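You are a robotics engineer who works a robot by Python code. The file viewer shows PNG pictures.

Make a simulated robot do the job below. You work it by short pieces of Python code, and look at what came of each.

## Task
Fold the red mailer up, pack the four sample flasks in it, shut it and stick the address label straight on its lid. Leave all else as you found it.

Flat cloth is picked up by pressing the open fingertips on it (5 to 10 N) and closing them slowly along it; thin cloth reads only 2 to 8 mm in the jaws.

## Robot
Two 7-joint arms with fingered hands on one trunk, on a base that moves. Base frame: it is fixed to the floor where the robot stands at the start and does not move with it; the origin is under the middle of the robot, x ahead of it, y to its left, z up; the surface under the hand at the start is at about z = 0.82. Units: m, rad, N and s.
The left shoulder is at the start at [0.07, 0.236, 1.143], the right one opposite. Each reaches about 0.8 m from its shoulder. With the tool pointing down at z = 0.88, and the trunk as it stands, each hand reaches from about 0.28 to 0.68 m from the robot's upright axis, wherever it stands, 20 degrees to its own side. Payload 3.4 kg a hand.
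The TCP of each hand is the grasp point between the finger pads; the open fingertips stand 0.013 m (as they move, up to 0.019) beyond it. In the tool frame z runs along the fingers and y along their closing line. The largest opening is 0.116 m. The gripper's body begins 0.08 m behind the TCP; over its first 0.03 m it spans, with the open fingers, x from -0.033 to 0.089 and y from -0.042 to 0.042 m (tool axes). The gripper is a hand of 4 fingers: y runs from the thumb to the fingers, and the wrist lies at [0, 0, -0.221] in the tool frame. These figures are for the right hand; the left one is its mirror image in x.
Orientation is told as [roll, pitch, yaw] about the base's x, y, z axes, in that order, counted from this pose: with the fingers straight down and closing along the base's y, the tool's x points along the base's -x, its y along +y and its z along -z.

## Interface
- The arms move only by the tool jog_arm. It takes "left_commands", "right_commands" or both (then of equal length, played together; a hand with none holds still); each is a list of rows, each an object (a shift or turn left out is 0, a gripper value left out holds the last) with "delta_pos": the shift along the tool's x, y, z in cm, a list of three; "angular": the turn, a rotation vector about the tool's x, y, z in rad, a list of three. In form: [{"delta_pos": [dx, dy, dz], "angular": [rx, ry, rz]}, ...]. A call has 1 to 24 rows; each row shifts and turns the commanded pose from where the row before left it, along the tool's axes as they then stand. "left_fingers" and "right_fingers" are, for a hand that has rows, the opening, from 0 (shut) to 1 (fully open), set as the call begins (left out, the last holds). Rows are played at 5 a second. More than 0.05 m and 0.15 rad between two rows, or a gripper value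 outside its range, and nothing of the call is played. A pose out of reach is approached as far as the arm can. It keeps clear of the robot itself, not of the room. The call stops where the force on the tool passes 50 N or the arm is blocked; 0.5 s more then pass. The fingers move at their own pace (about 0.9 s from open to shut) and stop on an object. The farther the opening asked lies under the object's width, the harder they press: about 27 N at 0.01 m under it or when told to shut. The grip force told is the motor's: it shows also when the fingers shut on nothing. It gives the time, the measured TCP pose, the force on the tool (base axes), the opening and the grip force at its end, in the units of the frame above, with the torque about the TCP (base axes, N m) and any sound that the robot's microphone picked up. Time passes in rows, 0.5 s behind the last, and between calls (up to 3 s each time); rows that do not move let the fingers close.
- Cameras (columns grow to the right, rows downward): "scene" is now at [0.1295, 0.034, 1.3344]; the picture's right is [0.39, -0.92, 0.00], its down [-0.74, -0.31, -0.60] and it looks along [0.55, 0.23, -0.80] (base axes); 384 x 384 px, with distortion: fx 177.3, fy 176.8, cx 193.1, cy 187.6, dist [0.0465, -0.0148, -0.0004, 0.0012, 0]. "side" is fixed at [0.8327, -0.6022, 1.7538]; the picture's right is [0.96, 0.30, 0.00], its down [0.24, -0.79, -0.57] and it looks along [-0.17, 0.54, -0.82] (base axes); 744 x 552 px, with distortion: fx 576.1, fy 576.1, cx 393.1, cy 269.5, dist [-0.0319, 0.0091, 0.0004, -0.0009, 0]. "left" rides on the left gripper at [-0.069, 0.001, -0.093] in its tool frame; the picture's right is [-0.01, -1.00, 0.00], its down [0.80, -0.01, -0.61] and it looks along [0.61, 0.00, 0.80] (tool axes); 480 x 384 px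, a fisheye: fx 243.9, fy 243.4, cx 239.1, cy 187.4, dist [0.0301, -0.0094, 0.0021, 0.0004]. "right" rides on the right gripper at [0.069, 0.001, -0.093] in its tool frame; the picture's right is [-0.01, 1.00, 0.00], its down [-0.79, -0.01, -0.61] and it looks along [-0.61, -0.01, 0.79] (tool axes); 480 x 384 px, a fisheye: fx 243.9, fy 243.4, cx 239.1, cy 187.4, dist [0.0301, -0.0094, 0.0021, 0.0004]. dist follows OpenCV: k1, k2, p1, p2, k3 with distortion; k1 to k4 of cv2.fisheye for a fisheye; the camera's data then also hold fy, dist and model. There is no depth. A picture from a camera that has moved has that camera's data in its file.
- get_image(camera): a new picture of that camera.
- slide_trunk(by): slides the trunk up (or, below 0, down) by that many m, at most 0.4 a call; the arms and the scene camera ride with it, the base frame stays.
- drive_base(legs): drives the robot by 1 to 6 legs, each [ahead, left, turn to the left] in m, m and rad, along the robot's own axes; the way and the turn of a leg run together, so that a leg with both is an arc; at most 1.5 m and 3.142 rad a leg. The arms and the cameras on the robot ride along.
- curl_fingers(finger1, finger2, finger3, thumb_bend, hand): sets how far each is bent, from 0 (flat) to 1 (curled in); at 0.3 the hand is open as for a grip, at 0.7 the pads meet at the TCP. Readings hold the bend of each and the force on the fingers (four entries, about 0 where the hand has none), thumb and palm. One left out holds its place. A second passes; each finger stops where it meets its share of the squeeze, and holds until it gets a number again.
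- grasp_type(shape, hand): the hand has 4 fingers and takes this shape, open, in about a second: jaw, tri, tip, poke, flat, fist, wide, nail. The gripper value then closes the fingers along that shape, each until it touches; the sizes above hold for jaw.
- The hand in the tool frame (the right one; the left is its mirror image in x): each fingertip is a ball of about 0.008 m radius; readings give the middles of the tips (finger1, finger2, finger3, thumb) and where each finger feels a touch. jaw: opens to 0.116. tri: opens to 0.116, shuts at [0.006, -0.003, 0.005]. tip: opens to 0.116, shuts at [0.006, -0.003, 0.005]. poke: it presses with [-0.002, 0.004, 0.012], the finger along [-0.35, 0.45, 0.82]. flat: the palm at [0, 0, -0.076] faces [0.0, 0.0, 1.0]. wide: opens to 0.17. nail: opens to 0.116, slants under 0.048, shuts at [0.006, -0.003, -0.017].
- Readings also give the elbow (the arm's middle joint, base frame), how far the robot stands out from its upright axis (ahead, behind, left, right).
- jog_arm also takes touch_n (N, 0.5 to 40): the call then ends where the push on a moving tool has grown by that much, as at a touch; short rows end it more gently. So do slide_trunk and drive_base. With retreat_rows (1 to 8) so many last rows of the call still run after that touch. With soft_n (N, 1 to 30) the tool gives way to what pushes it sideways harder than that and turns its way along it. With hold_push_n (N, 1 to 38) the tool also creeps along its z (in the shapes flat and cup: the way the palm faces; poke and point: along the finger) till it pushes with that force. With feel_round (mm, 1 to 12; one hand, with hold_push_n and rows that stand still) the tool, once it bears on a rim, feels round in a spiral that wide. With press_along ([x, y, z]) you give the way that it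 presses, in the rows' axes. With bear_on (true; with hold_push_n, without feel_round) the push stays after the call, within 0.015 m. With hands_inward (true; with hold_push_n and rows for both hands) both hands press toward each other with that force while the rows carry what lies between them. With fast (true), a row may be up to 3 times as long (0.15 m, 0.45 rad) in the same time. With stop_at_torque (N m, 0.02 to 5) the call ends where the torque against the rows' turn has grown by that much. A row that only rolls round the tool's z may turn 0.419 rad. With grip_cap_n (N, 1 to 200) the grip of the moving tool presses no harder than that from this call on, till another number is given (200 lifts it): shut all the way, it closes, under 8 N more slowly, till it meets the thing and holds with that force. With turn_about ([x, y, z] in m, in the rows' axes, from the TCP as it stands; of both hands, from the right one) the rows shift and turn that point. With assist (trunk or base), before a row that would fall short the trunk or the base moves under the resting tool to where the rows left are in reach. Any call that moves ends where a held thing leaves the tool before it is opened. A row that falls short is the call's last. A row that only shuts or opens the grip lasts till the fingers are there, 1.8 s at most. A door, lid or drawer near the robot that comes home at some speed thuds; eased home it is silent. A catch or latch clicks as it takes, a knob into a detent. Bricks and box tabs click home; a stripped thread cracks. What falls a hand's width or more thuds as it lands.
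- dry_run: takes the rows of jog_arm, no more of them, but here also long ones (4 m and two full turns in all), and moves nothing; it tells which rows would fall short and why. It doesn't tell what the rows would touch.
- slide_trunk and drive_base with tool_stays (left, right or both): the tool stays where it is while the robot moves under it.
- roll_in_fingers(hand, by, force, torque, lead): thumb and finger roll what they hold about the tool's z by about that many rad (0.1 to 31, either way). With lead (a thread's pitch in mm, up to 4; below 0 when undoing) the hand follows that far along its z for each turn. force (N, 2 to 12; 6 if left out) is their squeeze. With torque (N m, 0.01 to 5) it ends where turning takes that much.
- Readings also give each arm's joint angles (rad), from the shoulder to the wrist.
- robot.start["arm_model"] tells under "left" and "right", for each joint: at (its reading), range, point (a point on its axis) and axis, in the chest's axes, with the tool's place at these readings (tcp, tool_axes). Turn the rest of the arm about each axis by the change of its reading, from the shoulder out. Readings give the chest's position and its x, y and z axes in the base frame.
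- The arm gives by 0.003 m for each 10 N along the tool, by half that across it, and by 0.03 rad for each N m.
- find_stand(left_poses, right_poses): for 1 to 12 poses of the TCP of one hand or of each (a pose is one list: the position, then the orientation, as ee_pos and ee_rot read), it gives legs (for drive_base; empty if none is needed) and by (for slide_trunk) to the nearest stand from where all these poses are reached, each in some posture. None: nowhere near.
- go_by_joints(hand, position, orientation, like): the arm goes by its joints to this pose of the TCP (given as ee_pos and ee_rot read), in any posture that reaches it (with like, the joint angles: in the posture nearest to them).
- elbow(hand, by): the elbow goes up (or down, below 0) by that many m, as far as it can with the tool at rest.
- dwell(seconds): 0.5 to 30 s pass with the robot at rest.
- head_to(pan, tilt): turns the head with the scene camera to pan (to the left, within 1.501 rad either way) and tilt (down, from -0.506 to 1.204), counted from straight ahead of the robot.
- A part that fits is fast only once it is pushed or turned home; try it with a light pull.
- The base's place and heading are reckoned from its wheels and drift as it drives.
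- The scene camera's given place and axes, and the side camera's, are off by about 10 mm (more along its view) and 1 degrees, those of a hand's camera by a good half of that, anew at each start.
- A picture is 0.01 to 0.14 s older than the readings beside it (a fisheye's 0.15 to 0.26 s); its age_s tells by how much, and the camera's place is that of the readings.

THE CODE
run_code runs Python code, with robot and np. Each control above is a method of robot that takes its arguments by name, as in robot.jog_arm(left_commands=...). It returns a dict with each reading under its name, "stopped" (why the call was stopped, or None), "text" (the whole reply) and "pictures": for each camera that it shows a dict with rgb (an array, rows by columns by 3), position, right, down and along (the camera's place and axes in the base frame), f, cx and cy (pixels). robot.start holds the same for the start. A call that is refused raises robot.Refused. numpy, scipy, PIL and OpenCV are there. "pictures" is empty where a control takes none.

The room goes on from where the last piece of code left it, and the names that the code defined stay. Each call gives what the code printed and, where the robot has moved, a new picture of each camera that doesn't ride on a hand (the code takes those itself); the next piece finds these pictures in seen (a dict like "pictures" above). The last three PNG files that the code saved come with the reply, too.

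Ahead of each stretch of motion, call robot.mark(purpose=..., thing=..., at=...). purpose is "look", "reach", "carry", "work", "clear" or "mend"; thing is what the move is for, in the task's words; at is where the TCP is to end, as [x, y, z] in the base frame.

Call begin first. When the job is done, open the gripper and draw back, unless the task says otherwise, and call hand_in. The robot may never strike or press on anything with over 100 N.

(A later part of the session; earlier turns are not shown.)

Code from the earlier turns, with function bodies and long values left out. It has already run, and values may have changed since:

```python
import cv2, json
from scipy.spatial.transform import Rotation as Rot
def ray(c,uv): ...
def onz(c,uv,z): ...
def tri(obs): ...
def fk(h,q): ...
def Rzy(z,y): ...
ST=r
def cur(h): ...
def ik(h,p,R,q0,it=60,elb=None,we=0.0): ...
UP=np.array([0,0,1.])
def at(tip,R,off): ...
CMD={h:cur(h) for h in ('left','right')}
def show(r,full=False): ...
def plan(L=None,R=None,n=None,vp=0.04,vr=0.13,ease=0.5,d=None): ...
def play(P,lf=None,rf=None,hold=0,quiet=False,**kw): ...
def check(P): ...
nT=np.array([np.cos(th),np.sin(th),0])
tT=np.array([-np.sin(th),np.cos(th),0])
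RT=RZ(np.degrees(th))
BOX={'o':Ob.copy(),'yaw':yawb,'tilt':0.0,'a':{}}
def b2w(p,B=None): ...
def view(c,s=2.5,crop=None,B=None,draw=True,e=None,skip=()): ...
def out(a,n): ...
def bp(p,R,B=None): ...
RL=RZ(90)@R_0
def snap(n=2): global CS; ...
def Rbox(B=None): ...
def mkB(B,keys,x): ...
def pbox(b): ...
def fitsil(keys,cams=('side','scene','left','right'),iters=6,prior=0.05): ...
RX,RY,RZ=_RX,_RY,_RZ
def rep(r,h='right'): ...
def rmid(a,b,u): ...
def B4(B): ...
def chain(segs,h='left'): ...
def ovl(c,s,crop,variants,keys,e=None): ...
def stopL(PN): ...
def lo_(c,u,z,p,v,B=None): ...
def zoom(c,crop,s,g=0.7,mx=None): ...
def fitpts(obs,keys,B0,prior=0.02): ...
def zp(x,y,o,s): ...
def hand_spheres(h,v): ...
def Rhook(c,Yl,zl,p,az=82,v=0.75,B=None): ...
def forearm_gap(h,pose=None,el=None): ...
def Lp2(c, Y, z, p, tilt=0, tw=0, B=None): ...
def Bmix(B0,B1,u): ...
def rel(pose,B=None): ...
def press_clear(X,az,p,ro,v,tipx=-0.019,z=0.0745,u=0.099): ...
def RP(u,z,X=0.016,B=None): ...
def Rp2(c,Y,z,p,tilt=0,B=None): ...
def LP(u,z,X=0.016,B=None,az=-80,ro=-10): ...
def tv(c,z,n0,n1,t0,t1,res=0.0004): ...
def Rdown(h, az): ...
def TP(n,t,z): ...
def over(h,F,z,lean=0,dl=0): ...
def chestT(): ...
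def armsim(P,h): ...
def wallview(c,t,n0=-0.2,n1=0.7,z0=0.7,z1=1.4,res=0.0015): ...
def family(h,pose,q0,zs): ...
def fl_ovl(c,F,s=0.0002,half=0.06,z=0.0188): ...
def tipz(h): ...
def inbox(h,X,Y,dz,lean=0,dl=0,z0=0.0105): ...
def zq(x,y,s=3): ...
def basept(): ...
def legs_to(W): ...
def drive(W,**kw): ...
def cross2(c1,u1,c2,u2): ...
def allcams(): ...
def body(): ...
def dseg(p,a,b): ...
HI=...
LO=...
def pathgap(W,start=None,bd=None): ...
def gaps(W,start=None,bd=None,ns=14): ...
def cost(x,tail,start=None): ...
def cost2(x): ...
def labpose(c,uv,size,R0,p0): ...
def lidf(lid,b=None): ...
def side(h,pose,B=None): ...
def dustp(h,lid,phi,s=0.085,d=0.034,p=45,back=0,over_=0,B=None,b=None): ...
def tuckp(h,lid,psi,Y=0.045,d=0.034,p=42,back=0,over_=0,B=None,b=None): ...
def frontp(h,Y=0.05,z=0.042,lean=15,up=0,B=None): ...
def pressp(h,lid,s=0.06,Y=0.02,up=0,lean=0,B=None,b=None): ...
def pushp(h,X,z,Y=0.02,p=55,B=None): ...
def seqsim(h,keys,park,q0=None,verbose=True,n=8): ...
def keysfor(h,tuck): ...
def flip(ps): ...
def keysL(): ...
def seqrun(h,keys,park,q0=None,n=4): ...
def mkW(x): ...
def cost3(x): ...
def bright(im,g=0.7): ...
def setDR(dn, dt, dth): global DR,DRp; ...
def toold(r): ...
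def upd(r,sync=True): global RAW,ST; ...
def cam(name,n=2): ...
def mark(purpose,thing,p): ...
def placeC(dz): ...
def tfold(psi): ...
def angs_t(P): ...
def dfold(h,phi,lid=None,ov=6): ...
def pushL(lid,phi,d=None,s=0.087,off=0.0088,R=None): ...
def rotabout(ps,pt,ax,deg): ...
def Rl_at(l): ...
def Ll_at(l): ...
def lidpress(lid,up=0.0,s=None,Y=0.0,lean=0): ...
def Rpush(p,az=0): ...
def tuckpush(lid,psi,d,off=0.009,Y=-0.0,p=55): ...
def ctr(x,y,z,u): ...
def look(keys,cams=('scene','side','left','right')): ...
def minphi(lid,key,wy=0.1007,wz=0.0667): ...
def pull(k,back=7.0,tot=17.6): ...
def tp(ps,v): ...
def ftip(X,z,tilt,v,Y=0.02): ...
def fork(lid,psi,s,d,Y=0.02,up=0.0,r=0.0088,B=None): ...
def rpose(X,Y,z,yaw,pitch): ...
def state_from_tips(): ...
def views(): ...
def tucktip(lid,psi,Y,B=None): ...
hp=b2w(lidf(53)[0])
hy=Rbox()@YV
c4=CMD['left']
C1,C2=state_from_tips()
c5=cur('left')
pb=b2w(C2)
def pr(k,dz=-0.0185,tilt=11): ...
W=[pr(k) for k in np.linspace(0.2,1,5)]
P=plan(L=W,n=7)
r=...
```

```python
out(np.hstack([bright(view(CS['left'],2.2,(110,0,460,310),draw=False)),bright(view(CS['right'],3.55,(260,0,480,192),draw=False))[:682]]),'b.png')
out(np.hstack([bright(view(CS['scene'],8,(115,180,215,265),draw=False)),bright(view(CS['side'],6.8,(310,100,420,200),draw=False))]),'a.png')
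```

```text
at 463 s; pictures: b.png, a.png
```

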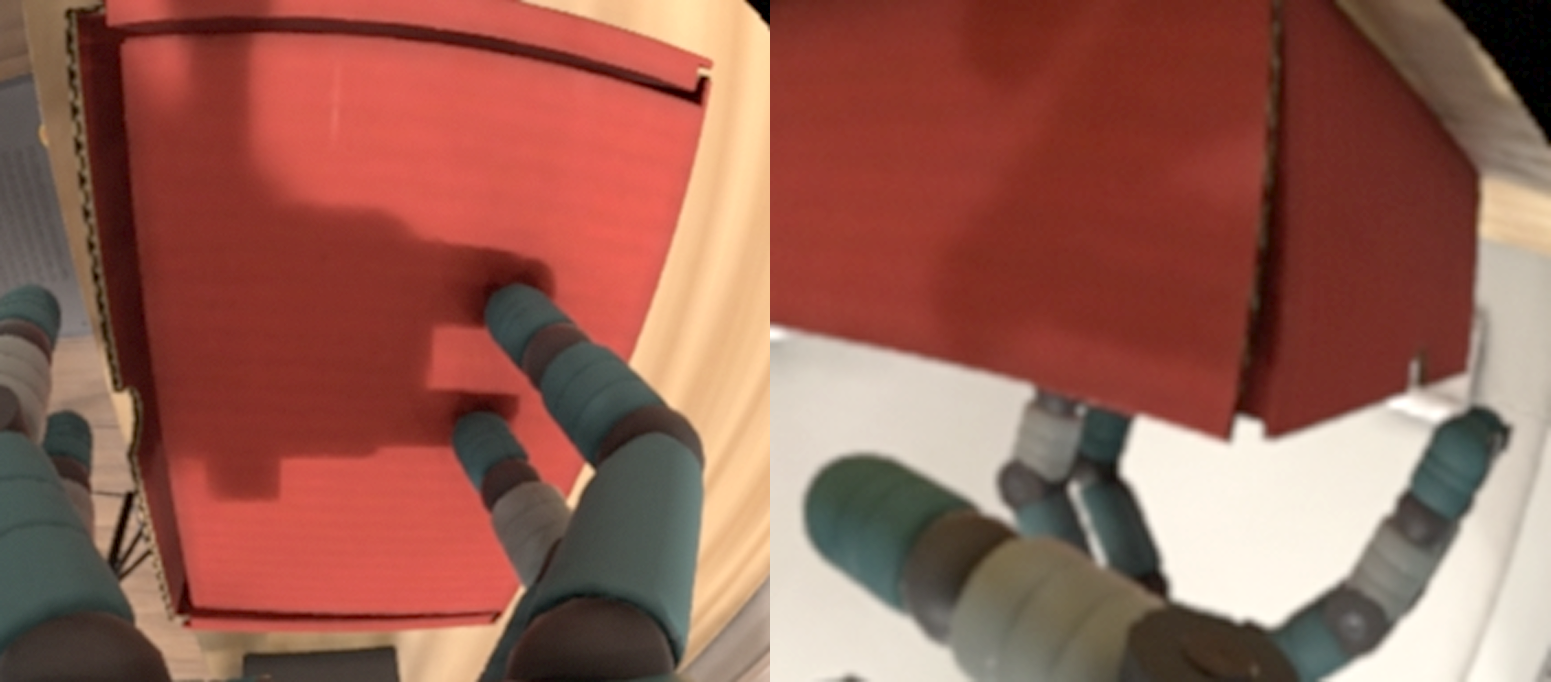

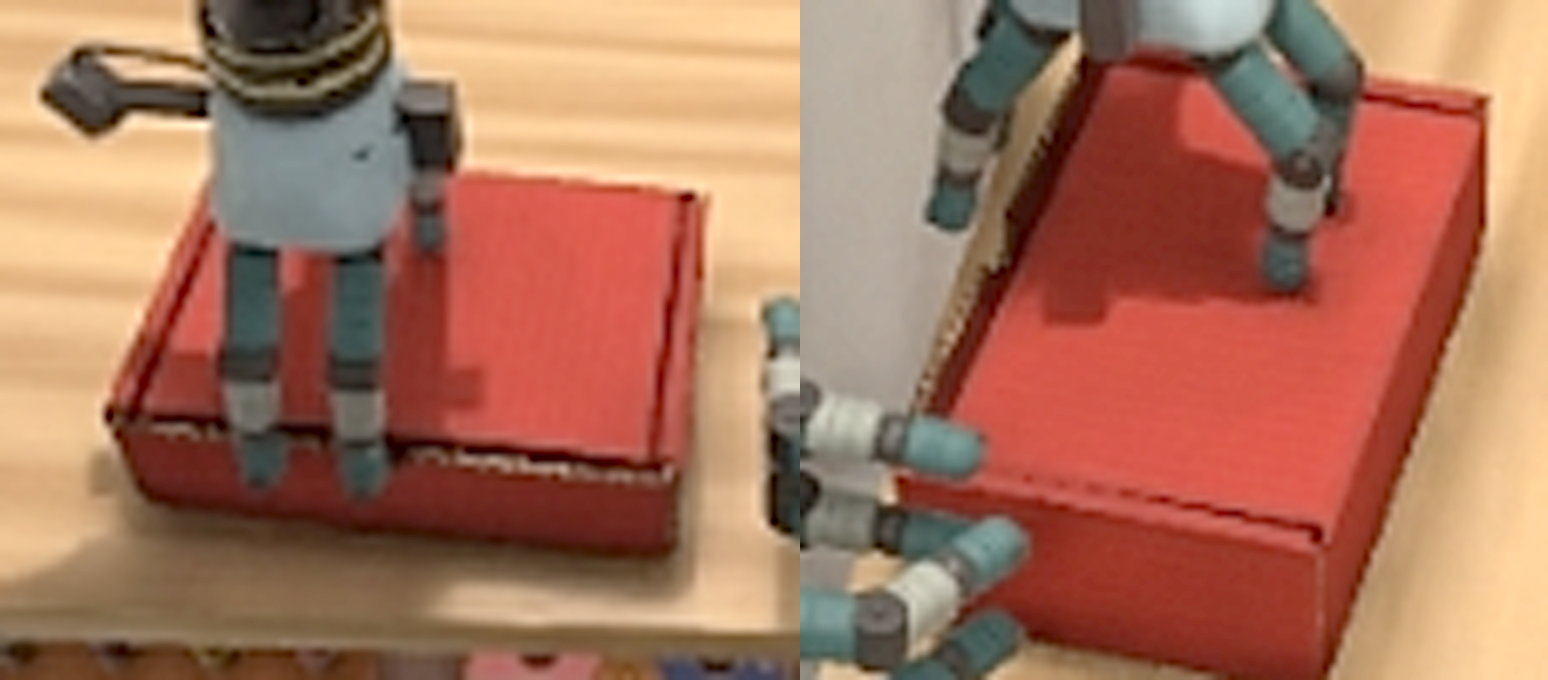

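```python
C_before=dict(CS)
c6=CMD['left']; P=plan(L=[(c6[0]+0.012*UP,c6[1])],n=3)
mark('clear','lid of the red mailer',c6[0]+0.07*UP)
r=play(P,hold=2); snap(3); rep(ST,'left')
out(np.hstack([bright(view(CS['left'],2.2,(110,0,460,310),draw=False)),bright(view(CS['right'],3.55,(260,0,480,192),draw=False))[:682]]),'b.png')
out(np.hstack([bright(view(CS['scene'],8,(115,180,215,265),draw=False)),bright(view(CS['side'],6.8,(310,100,420,200),draw=False))]),'a.png')
```

```text
STOPPED: stopped in row 4 (left hand): the held thing left the tool; the commanded pose is now the measured one
t: 463.8
left_ee_pos: [0.4955, 0.2967, 0.9036]
left_ee_rot: [0.023, -0.002, 1.599]
left_wrist_force: [0.8, 0.3, 0.2]
left_finger_gap: 0.0994
left_grasp_force: 0.1
left_finger forces: [0.0, 0.0, 0.0, 0.0, 0.1, 0.0]
left_joint angles: [1.876, 0.527, -1.993, 1.712, -1.321, 1.292, 0.997]
left_elbow: [0.3106, 0.5243, 1.2068]
right_ee_pos: [0.4937, 0.1109, 0.9179]
right_ee_rot: [0.083, -1.446, 0.542]
right_wrist_force: [-0.4, 0.5, 0.0]
right_finger_gap: 0.0252
right_grasp_force: 0.1
right_finger forces: [0.0, 0.0, 0.0, 0.0, 0.0, 0.0]
right_joint angles: [1.691, 0.777, -2.553, 2.379, -0.752, -1.274, 0.646]
right_elbow: [0.3683, -0.243, 1.1454]
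left joints allow a turn about the tool's z of: [4.014, -2.269]
stopped in row 4 (left hand): the held thing left the tool; the commanded pose is now the measured one
left off plan mm [ 1.   0.4 -5.8] deg 0.3
left tips [[-86.2, 40.1, 78.7], [-86.0, 1.7, 78.8], [27.7, 2.3, 75.9], [28.1, 40.4, 75.6]] F [0.8 0.3 0.2] [0.3, 0.3, 0.43, 0.42]
at 464 s; pictures: scene, side, b.png, a.png
```

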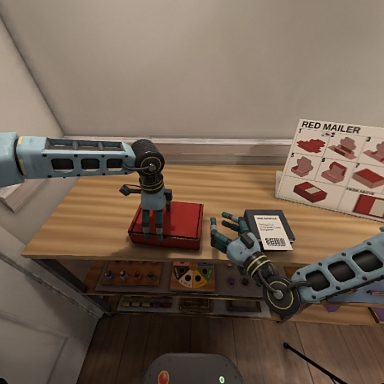

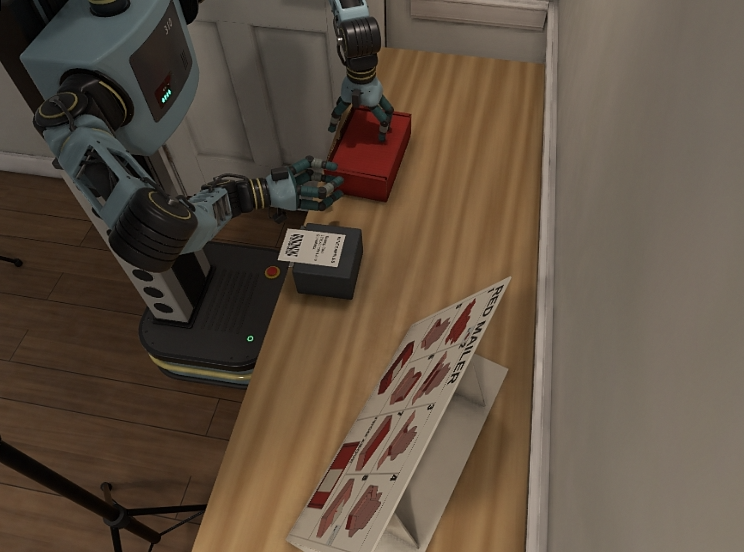

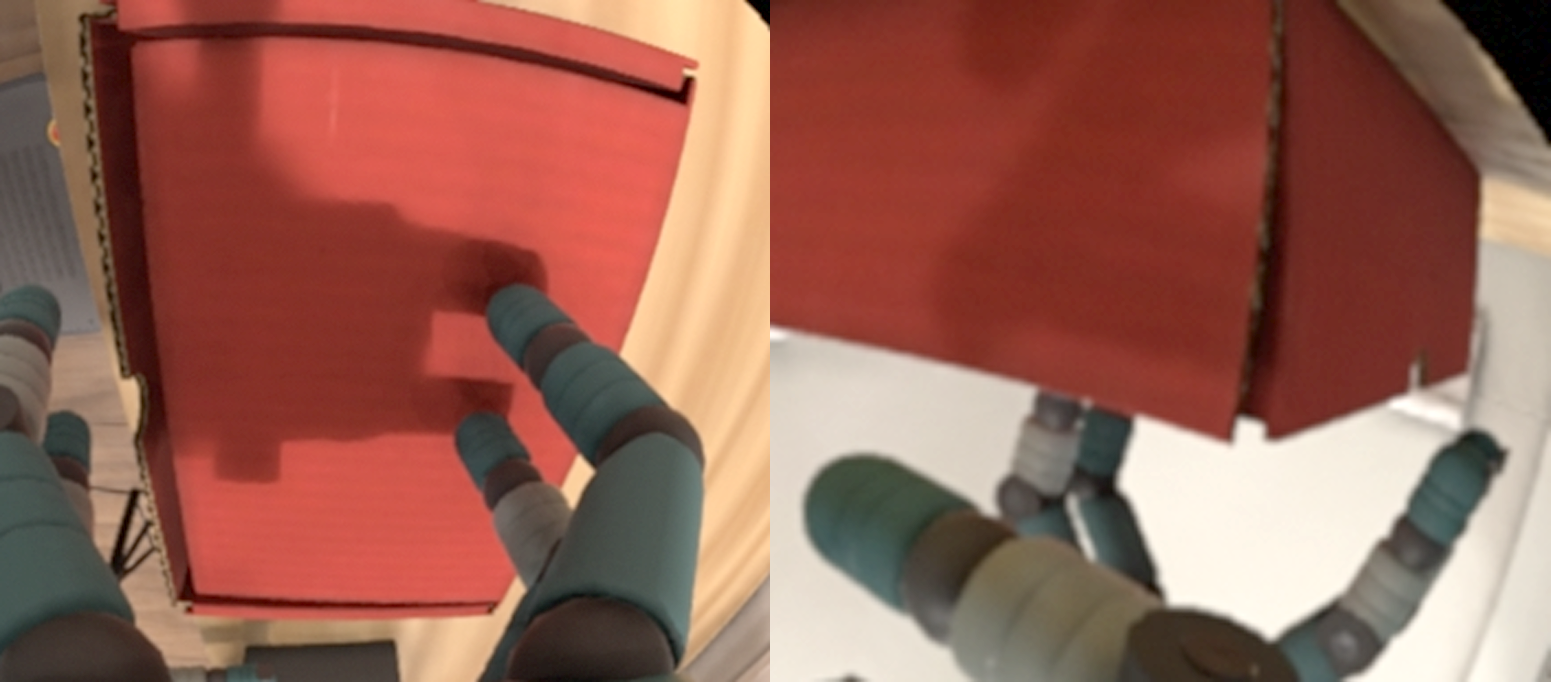

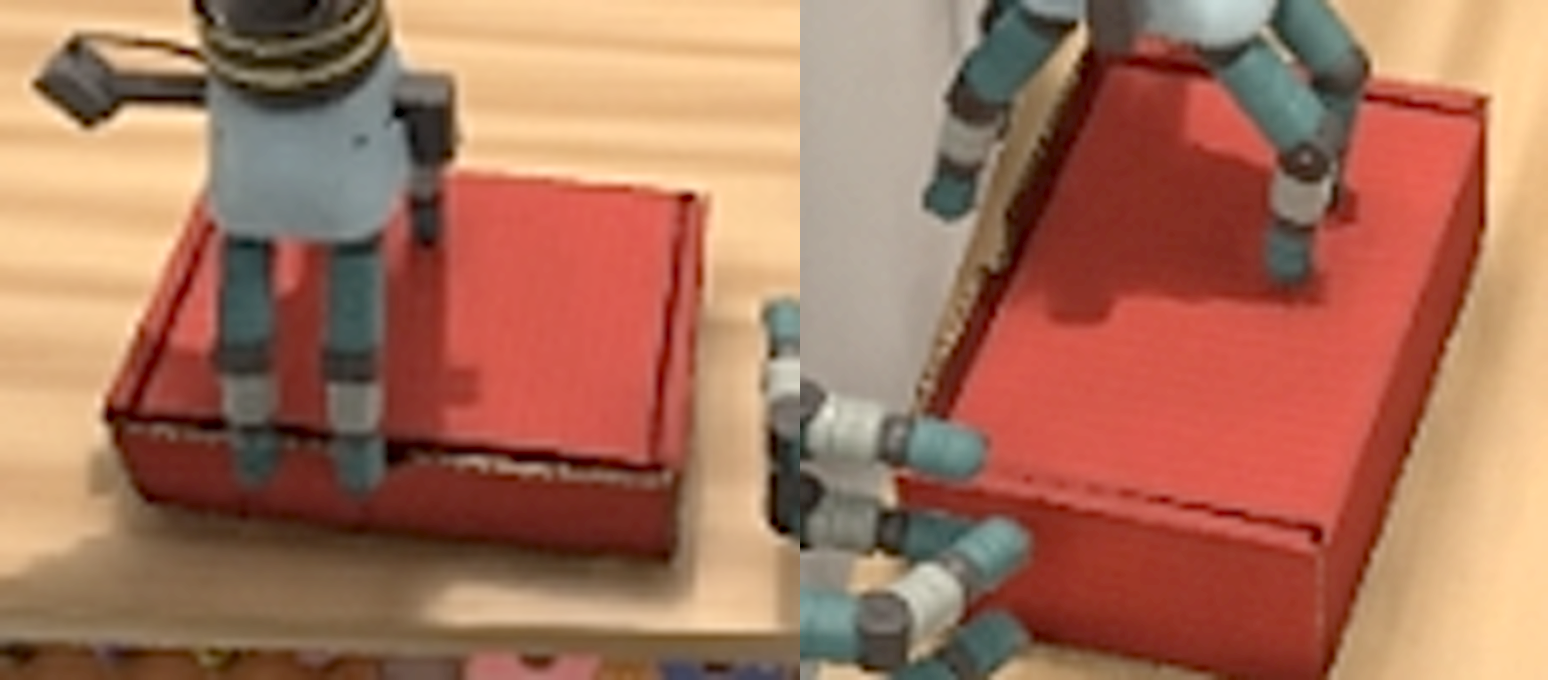

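```python
snap(5)
out(np.hstack([bright(view(CS['side'],9,(270,215,370,305),draw=False)),bright(view(CS['scene'],11.57,(235,195,305,265),draw=False))[:810]]),'a.png')
out(np.hstack([bright(view(CS['side'],5,(280,380,440,552),draw=False)),bright(view(CS['scene'],7.82,(274,110,384,220),draw=False))[:860]]),'b.png')
```

```text
at 464 s; pictures: a.png, b.png
```

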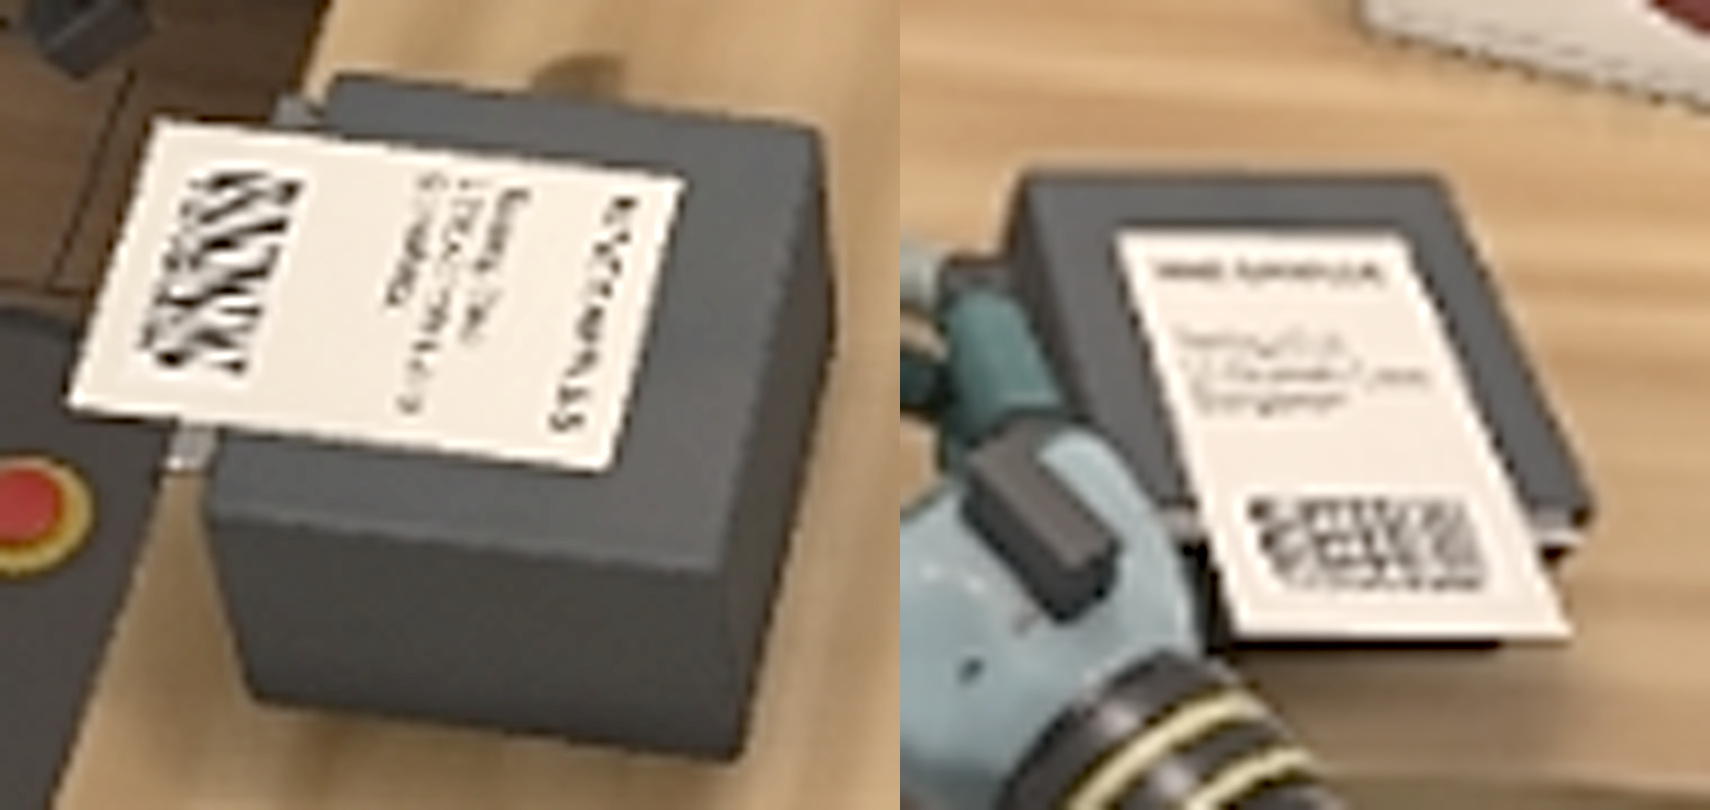

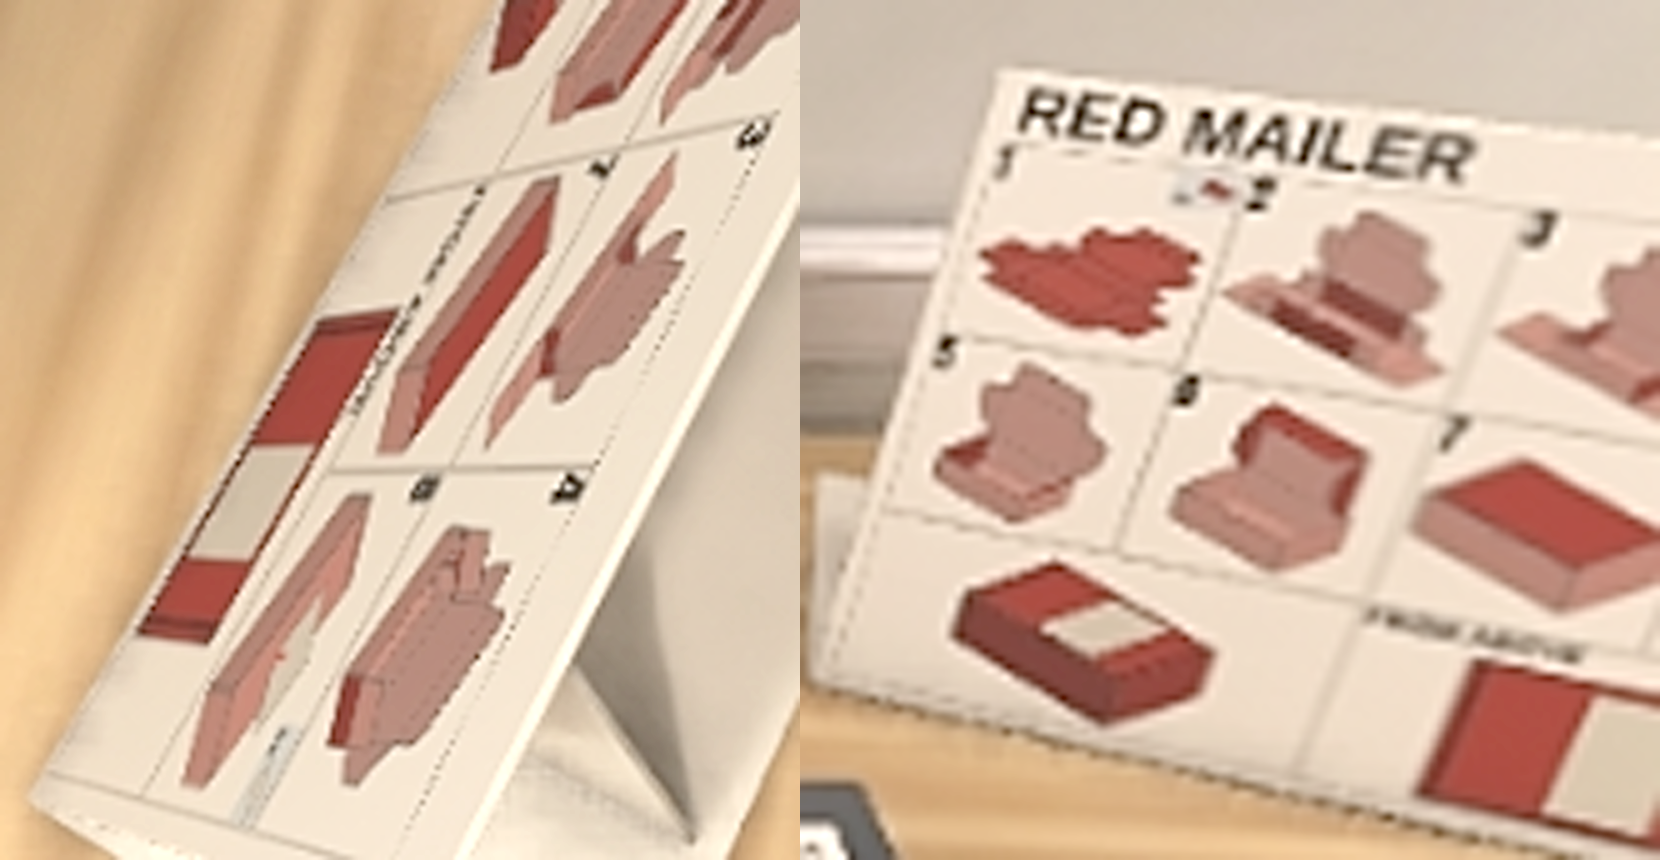

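```python
sd=[zp(x,y,(270,215),9) for x,y in [(157,120),(685,182),(610,468),(68,408)]]
sc=[zp(x-900,y,(235,195),11.57) for x,y in [(1233,637),(1116,235),(1403,237),(1572,637)]]
LC=[]
for a,b in zip(sd,sc):
    p,e=tri([(CS['side'],a),(CS['scene'],b)]); LC.append(p); print((p@RT).round(4),e)
LC=np.array(LC)
for z in (0.894,0.896,0.898):
    print(z,(onz(CS['side'],np.array(sd),z)@RT).round(4)[:,:2].tolist(),(onz(CS['scene'],np.array(sc),z)@RT).round(4)[:,:2].tolist())
# card rectification
q=[zp(x,y,(280,380),5) for x,y in [(318,322),(400,308),(208,643),(137,634)]]; lq=[zp(x,y,(280,380),5) for x,y in [(253,445),(325,447),(256,560),(185,559)]]
nq=lambda Q:np.array([ (lambda v:[v@CS['side']['right']/(v@CS['side']['along']),v@CS['side']['down']/(v@CS['side']['along'])])(ray(CS['side'],u)[0]) for u in Q],np.float32)
Hm=cv2.getPerspectiveTransform(nq(q),np.array([[-0.067,0.1066],[0.067,0.1066],[0.067,-0.1066],[-0.067,-0.1066]],np.float32))
print(cv2.perspectiveTransform(nq(lq)[None],Hm).round(4))
print(basept(),ST['chest position'],ST['trunk travel left (down, up)'],ST['stands out'])
```

```text
[ 0.4207 -0.0409  0.8917] [1.9, 1.9]
[ 0.5372 -0.0392  0.8935] [1.3, 1.3]
[ 0.5385 -0.116   0.8949] [1.9, 1.9]
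[ 0.4239 -0.1187  0.8923] [2.3, 2.3]
0.894 [[0.4229, -0.0412], [0.5381, -0.0384], [0.5395, -0.1138], [0.4262, -0.1182]] [[0.4178, -0.0411], [0.5355, -0.0396], [0.5374, -0.1174], [0.421, -0.119]]
0.896 [[0.4237, -0.0427], [0.5386, -0.0399], [0.54, -0.1152], [0.427, -0.1196]] [[0.4168, -0.0403], [0.5339, -0.0389], [0.5358, -0.1163], [0.4199, -0.1179]]
0.898 [[0.4244, -0.0443], [0.5391, -0.0415], [0.5405, -0.1165], [0.4277, -0.1209]] [[0.4157, -0.0395], [0.5324, -0.0381], [0.5342, -0.1152], [0.4189, -0.1167]]
[[[-0.0549  0.0209]
  [ 0.0747  0.0164]
  [ 0.0677 -0.0549]
  [-0.0585 -0.0563]]]
(np.float64(0.03967868860418929), np.float64(0.14580114492780463), np.float64(1.2000141477952386)) [0.026359439390112656, 0.14770879685988467, 1.1413] [-0.649, 0.291] [0.541, 0.263, 0.423, 0.491]
at 464 s; pictures: none, as the robot has not moved
```

```python
print(DR)
LY=np.radians(1.1); lu=np.cos(LY)*nT+np.sin(LY)*tT
LN=TP(0.4227,-0.0798,0.8935)
def gpose(back=0.0,up=0.0,sg=1,dep=0.009):
    return at(LN+(dep-back)*lu+up*UP,Rzy(lu,sg*UP),[0,0,0.005])
def ppose(al=20,up=0.0,back=0.0,sg=1,dep=0.009,Xf=0.061,Y=-0.0185,zl=0.0655):
    a=np.radians(al); z=np.array([np.cos(a),0,-np.sin(a)]); y=np.array([np.sin(a),0,np.cos(a)])
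    return bp(*at(np.array([Xf,Y,zl+up])-(0.115-dep+back)*z,Rzy(z,sg*y),[0,0,0.005]))
for sg in(1,-1):
    print(sg,'tool x in (n,t,z)',(gpose(sg=sg)[1][:,0]@RT).round(2))
print(ST['right_joint angles'])
```

```text
[np.float64(-0.017757299362048173), np.float64(0.011212227811891406), np.float64(0.01972222054753592)]
1 tool x in (n,t,z) [-0.02  1.    0.  ]
-1 tool x in (n,t,z) [ 0.02 -1.    0.  ]
[1.691, 0.777, -2.553, 2.379, -0.752, -1.274, 0.646]
at 464 s; pictures: none, as the robot has not moved
```

```python
AM=robot.start['arm_model']
print(np.round(AM['right']['range'],2).tolist())
def ikm(h,ps,q0,c,Rc):
    lo,hi=np.array(AM[h]['range']).T; p,R=Rc.T@(ps[0]-c),Rc.T@ps[1]; q=np.array(q0,float)
    q,e,pts=ik(h,p,R,q)
    for _ in range(25):   # slide along the null space away from the limits
        pp,RR,pts,axs=fk(h,q); J=np.r_[np.cross(axs,pp-pts).T,axs.T*0.3]; nv=np.linalg.svd(J)[2][-1]
        g=1/(q-lo+0.05)**2-1/(hi-q+0.05)**2; st=np.clip(0.01*(nv@g),-0.06,0.06)
        q,e,pts=ik(h,p,R,np.clip(q+st*nv,lo,hi),it=4)
    q,e,pts=ik(h,p,R,q); m=np.minimum(q-lo,hi-q)
    return q,e,m.min(),int(m.argmin())+1,(c+Rc@pts[3])@RT
c0_,Rc0=chestT(); q0=ST['right_joint angles']
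def lpin(X=0.058,z=0.075,Y=-0.0185): return bp(*at([X,Y,z],RL,[0,0,0.005]))
for dn,dt,dz in [(0,0,0),(0,0,0.08),(-0.06,0,0),(-0.10,0,0),(-0.14,0,0),(-0.10,0,-0.06),(-0.10,0.08,0),(-0.14,0,-0.06)]:
    c=c0_+dn*nT+dt*tT+dz*UP
    for sg in(1,-1):
        o=[]; q=q0
        for ps in (gpose(0.045,sg=sg),gpose(sg=sg),gpose(0.03,0.04,sg=sg),ppose(sg=sg),ppose(back=0.04,sg=sg)):
            q,e,m,j,el=ikm('right',ps,q,c,Rc0); o.append('%.2f/j%d%s'%(m,j,'' if e<0.002 else '!'))
        print((dn,dt,dz),sg,o,q.round(2),el.round(2))
    q,e,m,j,el=ikm('left',lpin(),ST['left_joint angles'],c,Rc0); print('   left',round(m,2),j,round(e,4),q.round(2),el.round(2))
```

```text
[[-1.15, 2.97], [-0.4, 2.57], [-2.57, 2.57], [0.03, 2.51], [-2.86, 2.86], [-2.01, 2.01], [-3.0, 3.0]]
(0, 0, 0) 1 ['0.11/j1', '0.05/j1', '0.00/j1!', '0.00/j2!', '0.00/j2!'] [-0.49 -0.4  -1.01  1.94  1.6   1.01  3.  ] [0.01 0.03 0.92]
(0, 0, 0) -1 ['0.04/j7', '0.00/j7!', '0.07/j7!', '0.16/j6', '0.09/j2'] [ 1.79 -0.31 -2.06  1.94  0.74 -1.9  -0.72] [0.36 0.02 1.18]
   left 0.61 6 0.0 [ 1.71  0.27 -1.84  1.24 -1.36  1.39  0.83] [0.38 0.43 1.17]
(0, 0, 0.08) 1 ['0.24/j6', '0.31/j6', '0.26/j6', '0.14/j6', '0.34/j6'] [ 0.32 -0.01 -1.41  1.78 -0.91 -1.67  1.33] [ 0.21 -0.06  0.96]
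(0, 0, 0.08) -1 ['0.25/j6', '0.33/j1', '0.23/j1', '0.13/j6', '0.07/j6'] [ 1.45 -0.29 -2.18  1.78  0.44 -1.93 -0.78] [0.37 0.01 1.17]
   left 0.64 2 0.0 [ 1.54  0.24 -1.86  1.17 -1.48  1.29  0.82] [0.38 0.42 1.21]
(-0.06, 0, 0) 1 ['0.09/j1!', '0.22/j1!', '0.18/j1!', '0.30/j6', '0.31/j2'] [ 0.44 -0.09 -1.21  1.83 -0.8  -1.65  1.1 ] [ 0.18 -0.04  0.9 ]
(-0.06, 0, 0) -1 ['0.00/j7!', '0.07/j7!', '0.10/j7!', '0.24/j6', '0.20/j6'] [ 1.68 -0.17 -2.03  1.83  0.55 -1.81 -0.92] [ 0.32 -0.02  1.16]
   left 0.44 2 0.0 [ 1.63  0.04 -1.81  0.71 -1.36  1.46  0.56] [0.32 0.37 1.15]
(-0.1, 0, 0) 1 ['0.05/j4!', '0.05/j4!', '0.05/j4!', '0.00/j2!', '0.00/j2!'] [ 2.38 -0.4  -2.44  1.78  1.16 -1.16 -3.  ] [0.2  0.03 1.3 ]
(-0.1, 0, 0) -1 ['0.00/j7!', '0.00/j7!', '0.00/j7!', '0.00/j1!', '0.00/j1!'] [ 2.97 -0.4  -0.94  0.03  1.47 -1.75 -3.  ] [0.04 0.04 1.38]
   left 0.01 4 0.0228 [ 1.54 -0.28 -1.76  0.05 -1.38  1.53  0.23] [0.26 0.28 1.13]
(-0.14, 0, 0) 1 ['0.00/j4!', '0.00/j4!', '0.00/j4!', '0.00/j1!', '0.00/j1!'] [ 2.97 -0.4  -0.76  0.03  1.67 -1.72 -3.  ] [-0.    0.03  1.39]
(-0.14, 0, 0) -1 ['0.00/j7!', '0.00/j7!', '0.00/j7!', '0.00/j1!', '0.00/j1!'] [ 2.97 -0.4  -0.92  0.03  1.54 -1.94 -3.  ] [-0.    0.04  1.38]
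   left 0.0 4 0.0651 [ 1.54 -0.27 -1.76  0.03 -1.37  1.51  0.2 ] [0.22 0.29 1.13]
(-0.1, 0, -0.06) 1 ['0.03/j4!', '0.03/j4!', '0.03/j4!', '0.00/j2!', '0.00/j2!'] [ 2.67 -0.4  -2.35  1.84  1.33 -0.98 -3.  ] [0.14 0.04 1.29]
(-0.1, 0, -0.06) -1 ['0.00/j7!', '0.00/j7!', '0.00/j7!', '0.00/j1!', '0.00/j1!'] [ 2.97 -0.4  -0.65  0.03  1.63 -1.65 -3.  ] [0.03 0.03 1.33]
   left 0.0 4 0.0243 [ 1.65 -0.28 -1.75  0.04 -1.36  1.63  0.22] [0.26 0.28 1.1 ]
(-0.1, 0.08, 0) 1 ['0.16/j1!', '0.26/j1!', '0.21/j1!', '0.37/j6', '0.34/j6'] [ 0.65  0.25 -1.24  2.02 -0.5  -1.67  1.23] [ 0.19 -0.05  0.93]
(-0.1, 0.08, 0) -1 ['0.00/j7!', '0.00/j7!', '0.00/j7!', '0.00/j1!', '0.00/j1!'] [ 2.97 -0.4  -1.03  0.03  1.48 -1.9  -3.  ] [0.04 0.12 1.38]
   left 0.0 2 0.0506 [ 1.54 -0.4  -1.65  0.03 -1.49  1.52  0.35] [0.25 0.33 1.13]
(-0.14, 0, -0.06) 1 ['0.00/j4!', '0.00/j4!', '0.00/j4!', '0.00/j1!', '0.00/j1!'] [ 2.97 -0.4  -0.81  0.03  1.51 -1.73 -3.  ] [-0.    0.03  1.32]
(-0.14, 0, -0.06) -1 ['0.00/j7!', '0.00/j7!', '0.00/j7!', '0.00/j1!', '0.00/j1!'] [ 2.97 -0.4  -0.69  0.03  1.6  -1.63 -3.  ] [-0.01  0.03  1.33]
   left 0.0 4 0.0664 [ 1.65 -0.27 -1.75  0.03 -1.34  1.6   0.2 ] [0.22 0.29 1.1 ]
at 464 s; pictures: none, as the robot has not moved
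```

```python
def follow(h,W,q0,c,Rc,start,step=0.015,c_from=None):
    lo,hi=np.array(AM[h]['range']).T; q=np.array(q0,float); res=[]; prev=start
    def stepto(p,R,cc,q):
        p_,R_=Rc.T@(p-cc),Rc.T@R
        q,e,pts=ik(h,p_,R_,q,it=8)
        for _ in range(3):
            pp,RR,pts,axs=fk(h,q); J=np.r_[np.cross(axs,pp-pts).T,axs.T*0.3]; nv=np.linalg.svd(J)[2][-1]
            g=1/(q-lo+0.05)**2-1/(hi-q+0.05)**2; st=np.clip(0.004*(nv@g),-0.03,0.03)
            q,e,pts=ik(h,p_,R_,np.clip(q+st*nv,lo,hi),it=4)
        return q,e,pts
    if c_from is not None:
        for u in np.linspace(0,1,8): q,e,pts=stepto(*start,c_from+(c-c_from)*u,q)
    for w in W:
        rv=Rot.from_matrix(prev[1].T@w[1]).as_rotvec(); n=int(max(np.linalg.norm(w[0]-prev[0])/step,np.linalg.norm(rv)/0.08))+1; mm=(9,0); ee=0
        for u in np.linspace(0,1,n+1)[1:]:
            q,e,pts=stepto(prev[0]+(w[0]-prev[0])*u,prev[1]@Rot.from_rotvec(rv*u).as_matrix(),c,q)
            m=np.minimum(q-lo,hi-q); mm=min(mm,(m.min(),int(m.argmin())+1)); ee=max(ee,e)
        res.append(('%.2f/j%d%s'%(mm[0],mm[1],'' if ee<0.003 else '!'),q.round(2),((c+Rc@pts[3])@RT).round(2))); prev=w
    return res
cR=cur('right'); print(cR[0]@RT)
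for dn,dt,dz in [(0,0,0.05),(0,0,0.1),(0,0,0.15),(-0.06,0,0),(-0.06,0,0.06),(-0.06,0,0.12),(-0.12,0,0),(-0.12,0,0.06)]:
    c=c0_+dn*nT+dt*tT+dz*UP
    for sg in(1,-1):
        g1=gpose(0.04,sg=sg); mid=(TP(0.405,0.03,0.905),rmid(cR[1],g1[1],0.5))
        W=[mid,g1,gpose(sg=sg),gpose(0.01,0.04,sg=sg),ppose(up=0.02,sg=sg),ppose(sg=sg),ppose(back=0.04,sg=sg)]
        res=follow('right',W,q0,c,Rc0,cR,c_from=c0_); print((dn,dt,dz),sg,[r[0] for r in res],res[2][2],res[5][2])
```

```text
[0.48609296 0.07380091 0.9179    ]
(0, 0, 0.05) 1 ['0.00/j4!', '0.23/j6', '0.26/j6', '0.16/j1', '0.12/j4', '0.16/j2', '0.07/j6'] [ 0.23 -0.18  1.43] [ 0.37 -0.    1.16]
(0, 0, 0.05) -1 ['0.00/j4!', '0.06/j1', '0.26/j1', '0.10/j7', '0.12/j4', '0.15/j2', '0.07/j6'] [ 0.22 -0.19  1.43] [0.37 0.   1.17]
(0, 0, 0.1) 1 ['0.00/j2!', '0.23/j6', '0.26/j6', '0.29/j1', '0.04/j4', '0.18/j6', '0.05/j6'] [ 0.23 -0.23  1.45] [ 0.36 -0.01  1.16]
(0, 0, 0.1) -1 ['0.00/j4!', '0.24/j1', '0.30/j6', '0.26/j1', '0.04/j4', '0.18/j2', '0.06/j6'] [ 0.22 -0.24  1.45] [ 0.36 -0.01  1.16]
(0, 0, 0.15) 1 ['0.00/j2!', '0.25/j6', '0.28/j6', '0.32/j6', '0.00/j4!', '0.21/j2', '0.12/j6'] [ 0.23 -0.27  1.47] [ 0.34 -0.02  1.16]
(0, 0, 0.15) -1 ['0.00/j2!', '0.27/j6', '0.31/j6', '0.33/j1', '0.00/j4!', '0.20/j2', '0.12/j6'] [ 0.22 -0.27  1.47] [ 0.34 -0.01  1.16]
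(-0.06, 0, 0) 1 ['0.00/j4!', '0.08/j1!', '0.14/j1!', '0.16/j1!', '0.00/j1!', '0.00/j2!', '0.00/j2!'] [ 0.14 -0.1   1.4 ] [0.01 0.03 0.9 ]
(-0.06, 0, 0) -1 ['0.00/j4!', '0.00/j7!', '0.00/j7!', '0.00/j7!', '0.00/j7!', '0.24/j2', '0.20/j6'] [ 0.12 -0.07  1.41] [ 0.32 -0.02  1.16]
(-0.06, 0, 0.06) 1 ['0.00/j4!', '0.35/j6', '0.38/j6', '0.25/j1', '0.23/j4', '0.26/j2', '0.18/j6'] [ 0.19 -0.18  1.43] [ 0.32 -0.02  1.15]
(-0.06, 0, 0.06) -1 ['0.00/j4!', '0.14/j1', '0.29/j7', '0.10/j7', '0.19/j7', '0.24/j2', '0.19/j6'] [ 0.18 -0.19  1.43] [ 0.32 -0.02  1.16]
(-0.06, 0, 0.12) 1 ['0.00/j4!', '0.31/j6', '0.34/j6', '0.41/j6', '0.15/j4', '0.26/j2', '0.23/j6'] [ 0.2  -0.23  1.45] [ 0.3  -0.03  1.15]
(-0.06, 0, 0.12) -1 ['0.00/j4!', '0.35/j1', '0.40/j1', '0.36/j1', '0.15/j4', '0.24/j2', '0.24/j6'] [ 0.18 -0.24  1.45] [ 0.3  -0.02  1.16]
(-0.12, 0, 0) 1 ['0.05/j4!', '0.05/j4!', '0.05/j4!', '0.05/j4!', '0.00/j1!', '0.00/j2!', '0.00/j2!'] [ 0.09 -0.07  1.4 ] [0.2  0.03 1.27]
(-0.12, 0, 0) -1 ['0.17/j4!', '0.08/j7!', '0.09/j7!', '0.12/j7!', '0.09/j7!', '0.34/j2', '0.31/j6'] [ 0.1  -0.11  1.4 ] [ 0.27 -0.04  1.12]
(-0.12, 0, 0.06) 1 ['0.13/j4', '0.41/j1', '0.43/j1', '0.29/j1!', '0.30/j1', '0.35/j2', '0.33/j6'] [ 0.14 -0.16  1.43] [ 0.25 -0.05  1.11]
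(-0.12, 0, 0.06) -1 ['0.03/j4!', '0.03/j4!', '0.23/j7', '0.05/j7!', '0.07/j7', '0.32/j2', '0.33/j2'] [ 0.12 -0.17  1.43] [ 0.26 -0.04  1.13]
at 464 s; pictures: none, as the robot has not moved
```

```python
bn,bt,bh=basept(); b0=TP(bn,bt,0)
def ridden(n,t,h,dz=0):
    Rr=RZ(h-bh); b1=TP(n,t,0)
    return (lambda p:b1+Rr@(p-b0)+dz*UP),Rr
print(HI,LO)
for n,t,h,dz in [(-0.04,0.146,-15,0),(-0.04,0.146,-25,0),(-0.04,0.2,-25,0),(-0.08,0.2,-25,0),(-0.08,0.2,-35,0),(-0.04,0.2,-35,0),(-0.1,0.24,-35,0),(-0.04,0.2,-25,0.06),(-0.04,0.2,-35,0.06)]:
    f,Rr=ridden(n,t,h); c=f(c0_)+dz*UP; Rc=Rr@Rc0; st=(f(cR[0]),Rr@cR[1])
    for sg in(1,-1):
        W=[gpose(0.04,sg=sg),gpose(sg=sg),gpose(0.01,0.04,sg=sg),ppose(up=0.02,sg=sg),ppose(sg=sg),ppose(back=0.04,sg=sg)]
        res=follow('right',W,q0,c,Rc,st,c_from=f(c0_)); print((n,t,h,dz),sg,[r[0] for r in res],res[1][2],res[4][2])
    q,e,m,j,el=ikm('left',lpin(),ST['left_joint angles'],c,Rc); print('   left',round(m,2),j,round(e,4),el.round(2),'ridden right hand',(st[0]@RT).round(3))
```

```text
{'panel': ((-0.089, -0.282), (0.278, -0.796), 0.025), 'battery': ((0.1, -0.46), (0.18, -0.57), 0.04), 'door': ((-2, 0.705), (1, 0.705), 0), 'panel2': ((np.float64(-0.8892521348108503), np.float64(-0.11587651648754553)), (np.float64(-1.2841270546460999), np.float64(0.3354473682972895)), 0.03), 'batt2': ((np.float64(-1.0466895947284751), np.float64(0.04978542590487199)), (np.float64(-1.026689594728475), np.float64(0.20978542590487198)), 0.04)} {'l1a': ((0.095, -0.538), (0.331, -0.37), 0.015), 'l1b': ((0.095, -0.538), (0.119, -0.83), 0.015), 'l1c': ((0.095, -0.538), (-0.174, -0.405), 0.015), 'l2a': ((-1.087, 0.1), (-0.88, 0.3), 0.015), 'l2b': ((-1.087, 0.1), (-1.03, -0.18), 0.02), 'table': ((0.414, -3), (0.414, 0.7), 0), 'green': ((-0.565, -1.57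), (-1.15, -1.57), 0.03), 'green2': ((-0.565, -1.57), (-0.565, -2.5), 0.03)}
(-0.04, 0.146, -15, 0) 1 ['0.00/j4!', '0.28/j1!', '0.29/j1!', '0.09/j2!', '0.09/j2', '0.11/j2'] [ 0.08 -0.11  1.39] [ 0.22 -0.06  1.05]
(-0.04, 0.146, -15, 0) -1 ['0.00/j4!', '0.00/j7!', '0.00/j7!', '0.00/j1!', '0.00/j1!', '0.00/j1!'] [ 0.08 -0.08  1.39] [0.02 0.01 1.39]
   left 0.59 6 0.0 [0.36 0.41 1.17] ridden right hand [ 0.369 -0.048  0.918]
(-0.04, 0.146, -25, 0) 1 ['0.00/j4!', '0.30/j4!', '0.30/j4!', '0.00/j2!', '0.00/j2!', '0.00/j2!'] [ 0.06 -0.11  1.38] [ 0.15 -0.06  0.99]
(-0.04, 0.146, -25, 0) -1 ['0.00/j4!', '0.00/j7!', '0.00/j7!', '0.00/j1!', '0.00/j1!', '0.00/j1!'] [ 0.05 -0.08  1.38] [-0.01 -0.    1.39]
   left 0.58 6 0.0 [0.38 0.43 1.16] ridden right hand [ 0.329 -0.116  0.918]
(-0.04, 0.2, -25, 0) 1 ['0.00/j4!', '0.30/j4!', '0.30/j4!', '0.10/j2!', '0.10/j2', '0.12/j2'] [ 0.06 -0.08  1.38] [ 0.18 -0.05  1.05]
(-0.04, 0.2, -25, 0) -1 ['0.00/j4!', '0.00/j7!', '0.00/j7!', '0.00/j1!', '0.00/j1!', '0.00/j1!'] [ 0.05 -0.06  1.38] [-0.01  0.05  1.39]
   left 0.6 6 0.0 [0.39 0.45 1.17] ridden right hand [ 0.329 -0.062  0.918]
(-0.08, 0.2, -25, 0) 1 ['0.00/j4!', '0.05/j4!', '0.05/j4!', '0.00/j1!', '0.00/j2!', '0.00/j2!'] [ 0.03 -0.05  1.37] [ 0.12 -0.02  1.28]
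(-0.08, 0.2, -25, 0) -1 ['0.00/j4!', '0.00/j7!', '0.00/j7!', '0.00/j1!', '0.00/j1!', '0.00/j1!'] [ 0.03 -0.05  1.37] [-0.05  0.05  1.39]
   left 0.58 6 0.0 [0.36 0.41 1.16] ridden right hand [ 0.289 -0.062  0.918]
(-0.08, 0.2, -35, 0) 1 ['0.00/j4!', '0.26/j2!', '0.26/j2!', '0.00/j1!', '0.00/j2!', '0.00/j2!'] [ 0.01 -0.08  1.36] [ 0.07 -0.05  1.29]
(-0.08, 0.2, -35, 0) -1 ['0.00/j4!', '0.15/j7!', '0.16/j7!', '0.00/j1!', '0.00/j1!', '0.00/j1!'] [ 0.01 -0.08  1.36] [-0.07  0.05  1.39]
   left 0.57 6 0.0 [0.37 0.43 1.16] ridden right hand [ 0.238 -0.122  0.918]
(-0.04, 0.2, -35, 0) 1 ['0.00/j4!', '0.33/j2!', '0.34/j2!', '0.00/j2!', '0.00/j2!', '0.00/j2!'] [ 0.03 -0.09  1.37] [ 0.11 -0.03  0.99]
(-0.04, 0.2, -35, 0) -1 ['0.00/j4!', '0.00/j7!', '0.00/j7!', '0.00/j1!', '0.00/j1!', '0.00/j1!'] [ 0.03 -0.04  1.37] [-0.03  0.05  1.39]
   left 0.57 6 0.0 [0.4  0.46 1.16] ridden right hand [ 0.278 -0.122  0.918]
(-0.1, 0.24, -35, 0) 1 ['0.00/j4!', '0.05/j4!', '0.05/j4!', '0.00/j1!', '0.00/j2!', '0.00/j2!'] [-0.01 -0.02  1.35] [ 0.06 -0.02  1.27]
(-0.1, 0.24, -35, 0) -1 ['0.00/j4!', '0.15/j7!', '0.15/j7!', '0.00/j2!', '0.00/j2!', '0.00/j2!'] [-0.01 -0.05  1.35] [ 0.07 -0.01  1.02]
   left 0.57 6 0.0 [0.36 0.42 1.16] ridden right hand [ 0.218 -0.082  0.918]
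(-0.04, 0.2, -25, 0.06) 1 ['0.00/j4!', '0.16/j4!', '0.30/j4!', '0.10/j2!', '0.11/j2', '0.13/j2'] [ 0.06 -0.08  1.44] [ 0.16 -0.04  1.06]
(-0.04, 0.2, -25, 0.06) -1 ['0.00/j4!', '0.00/j7!', '0.08/j7!', '0.00/j7!', '0.10/j2', '0.13/j2'] [ 0.06 -0.09  1.44] [ 0.16 -0.04  1.06]
   left 0.69 3 0.0 [0.39 0.44 1.2 ] ridden right hand [ 0.329 -0.062  0.918]
(-0.04, 0.2, -35, 0.06) 1 ['0.00/j4!', '0.32/j2!', '0.33/j2!', '0.00/j2!', '0.00/j2!', '0.00/j2!'] [ 0.03 -0.09  1.42] [ 0.08 -0.02  1.02]
(-0.04, 0.2, -35, 0.06) -1 ['0.00/j4!', '0.07/j7!', '0.13/j7!', '0.00/j2!', '0.00/j2!', '0.00/j2!'] [ 0.03 -0.09  1.43] [ 0.08 -0.02  1.02]
   left 0.69 6 0.0 [0.41 0.45 1.2 ] ridden right hand [ 0.278 -0.122  0.918]
at 464 s; pictures: none, as the robot has not moved
```

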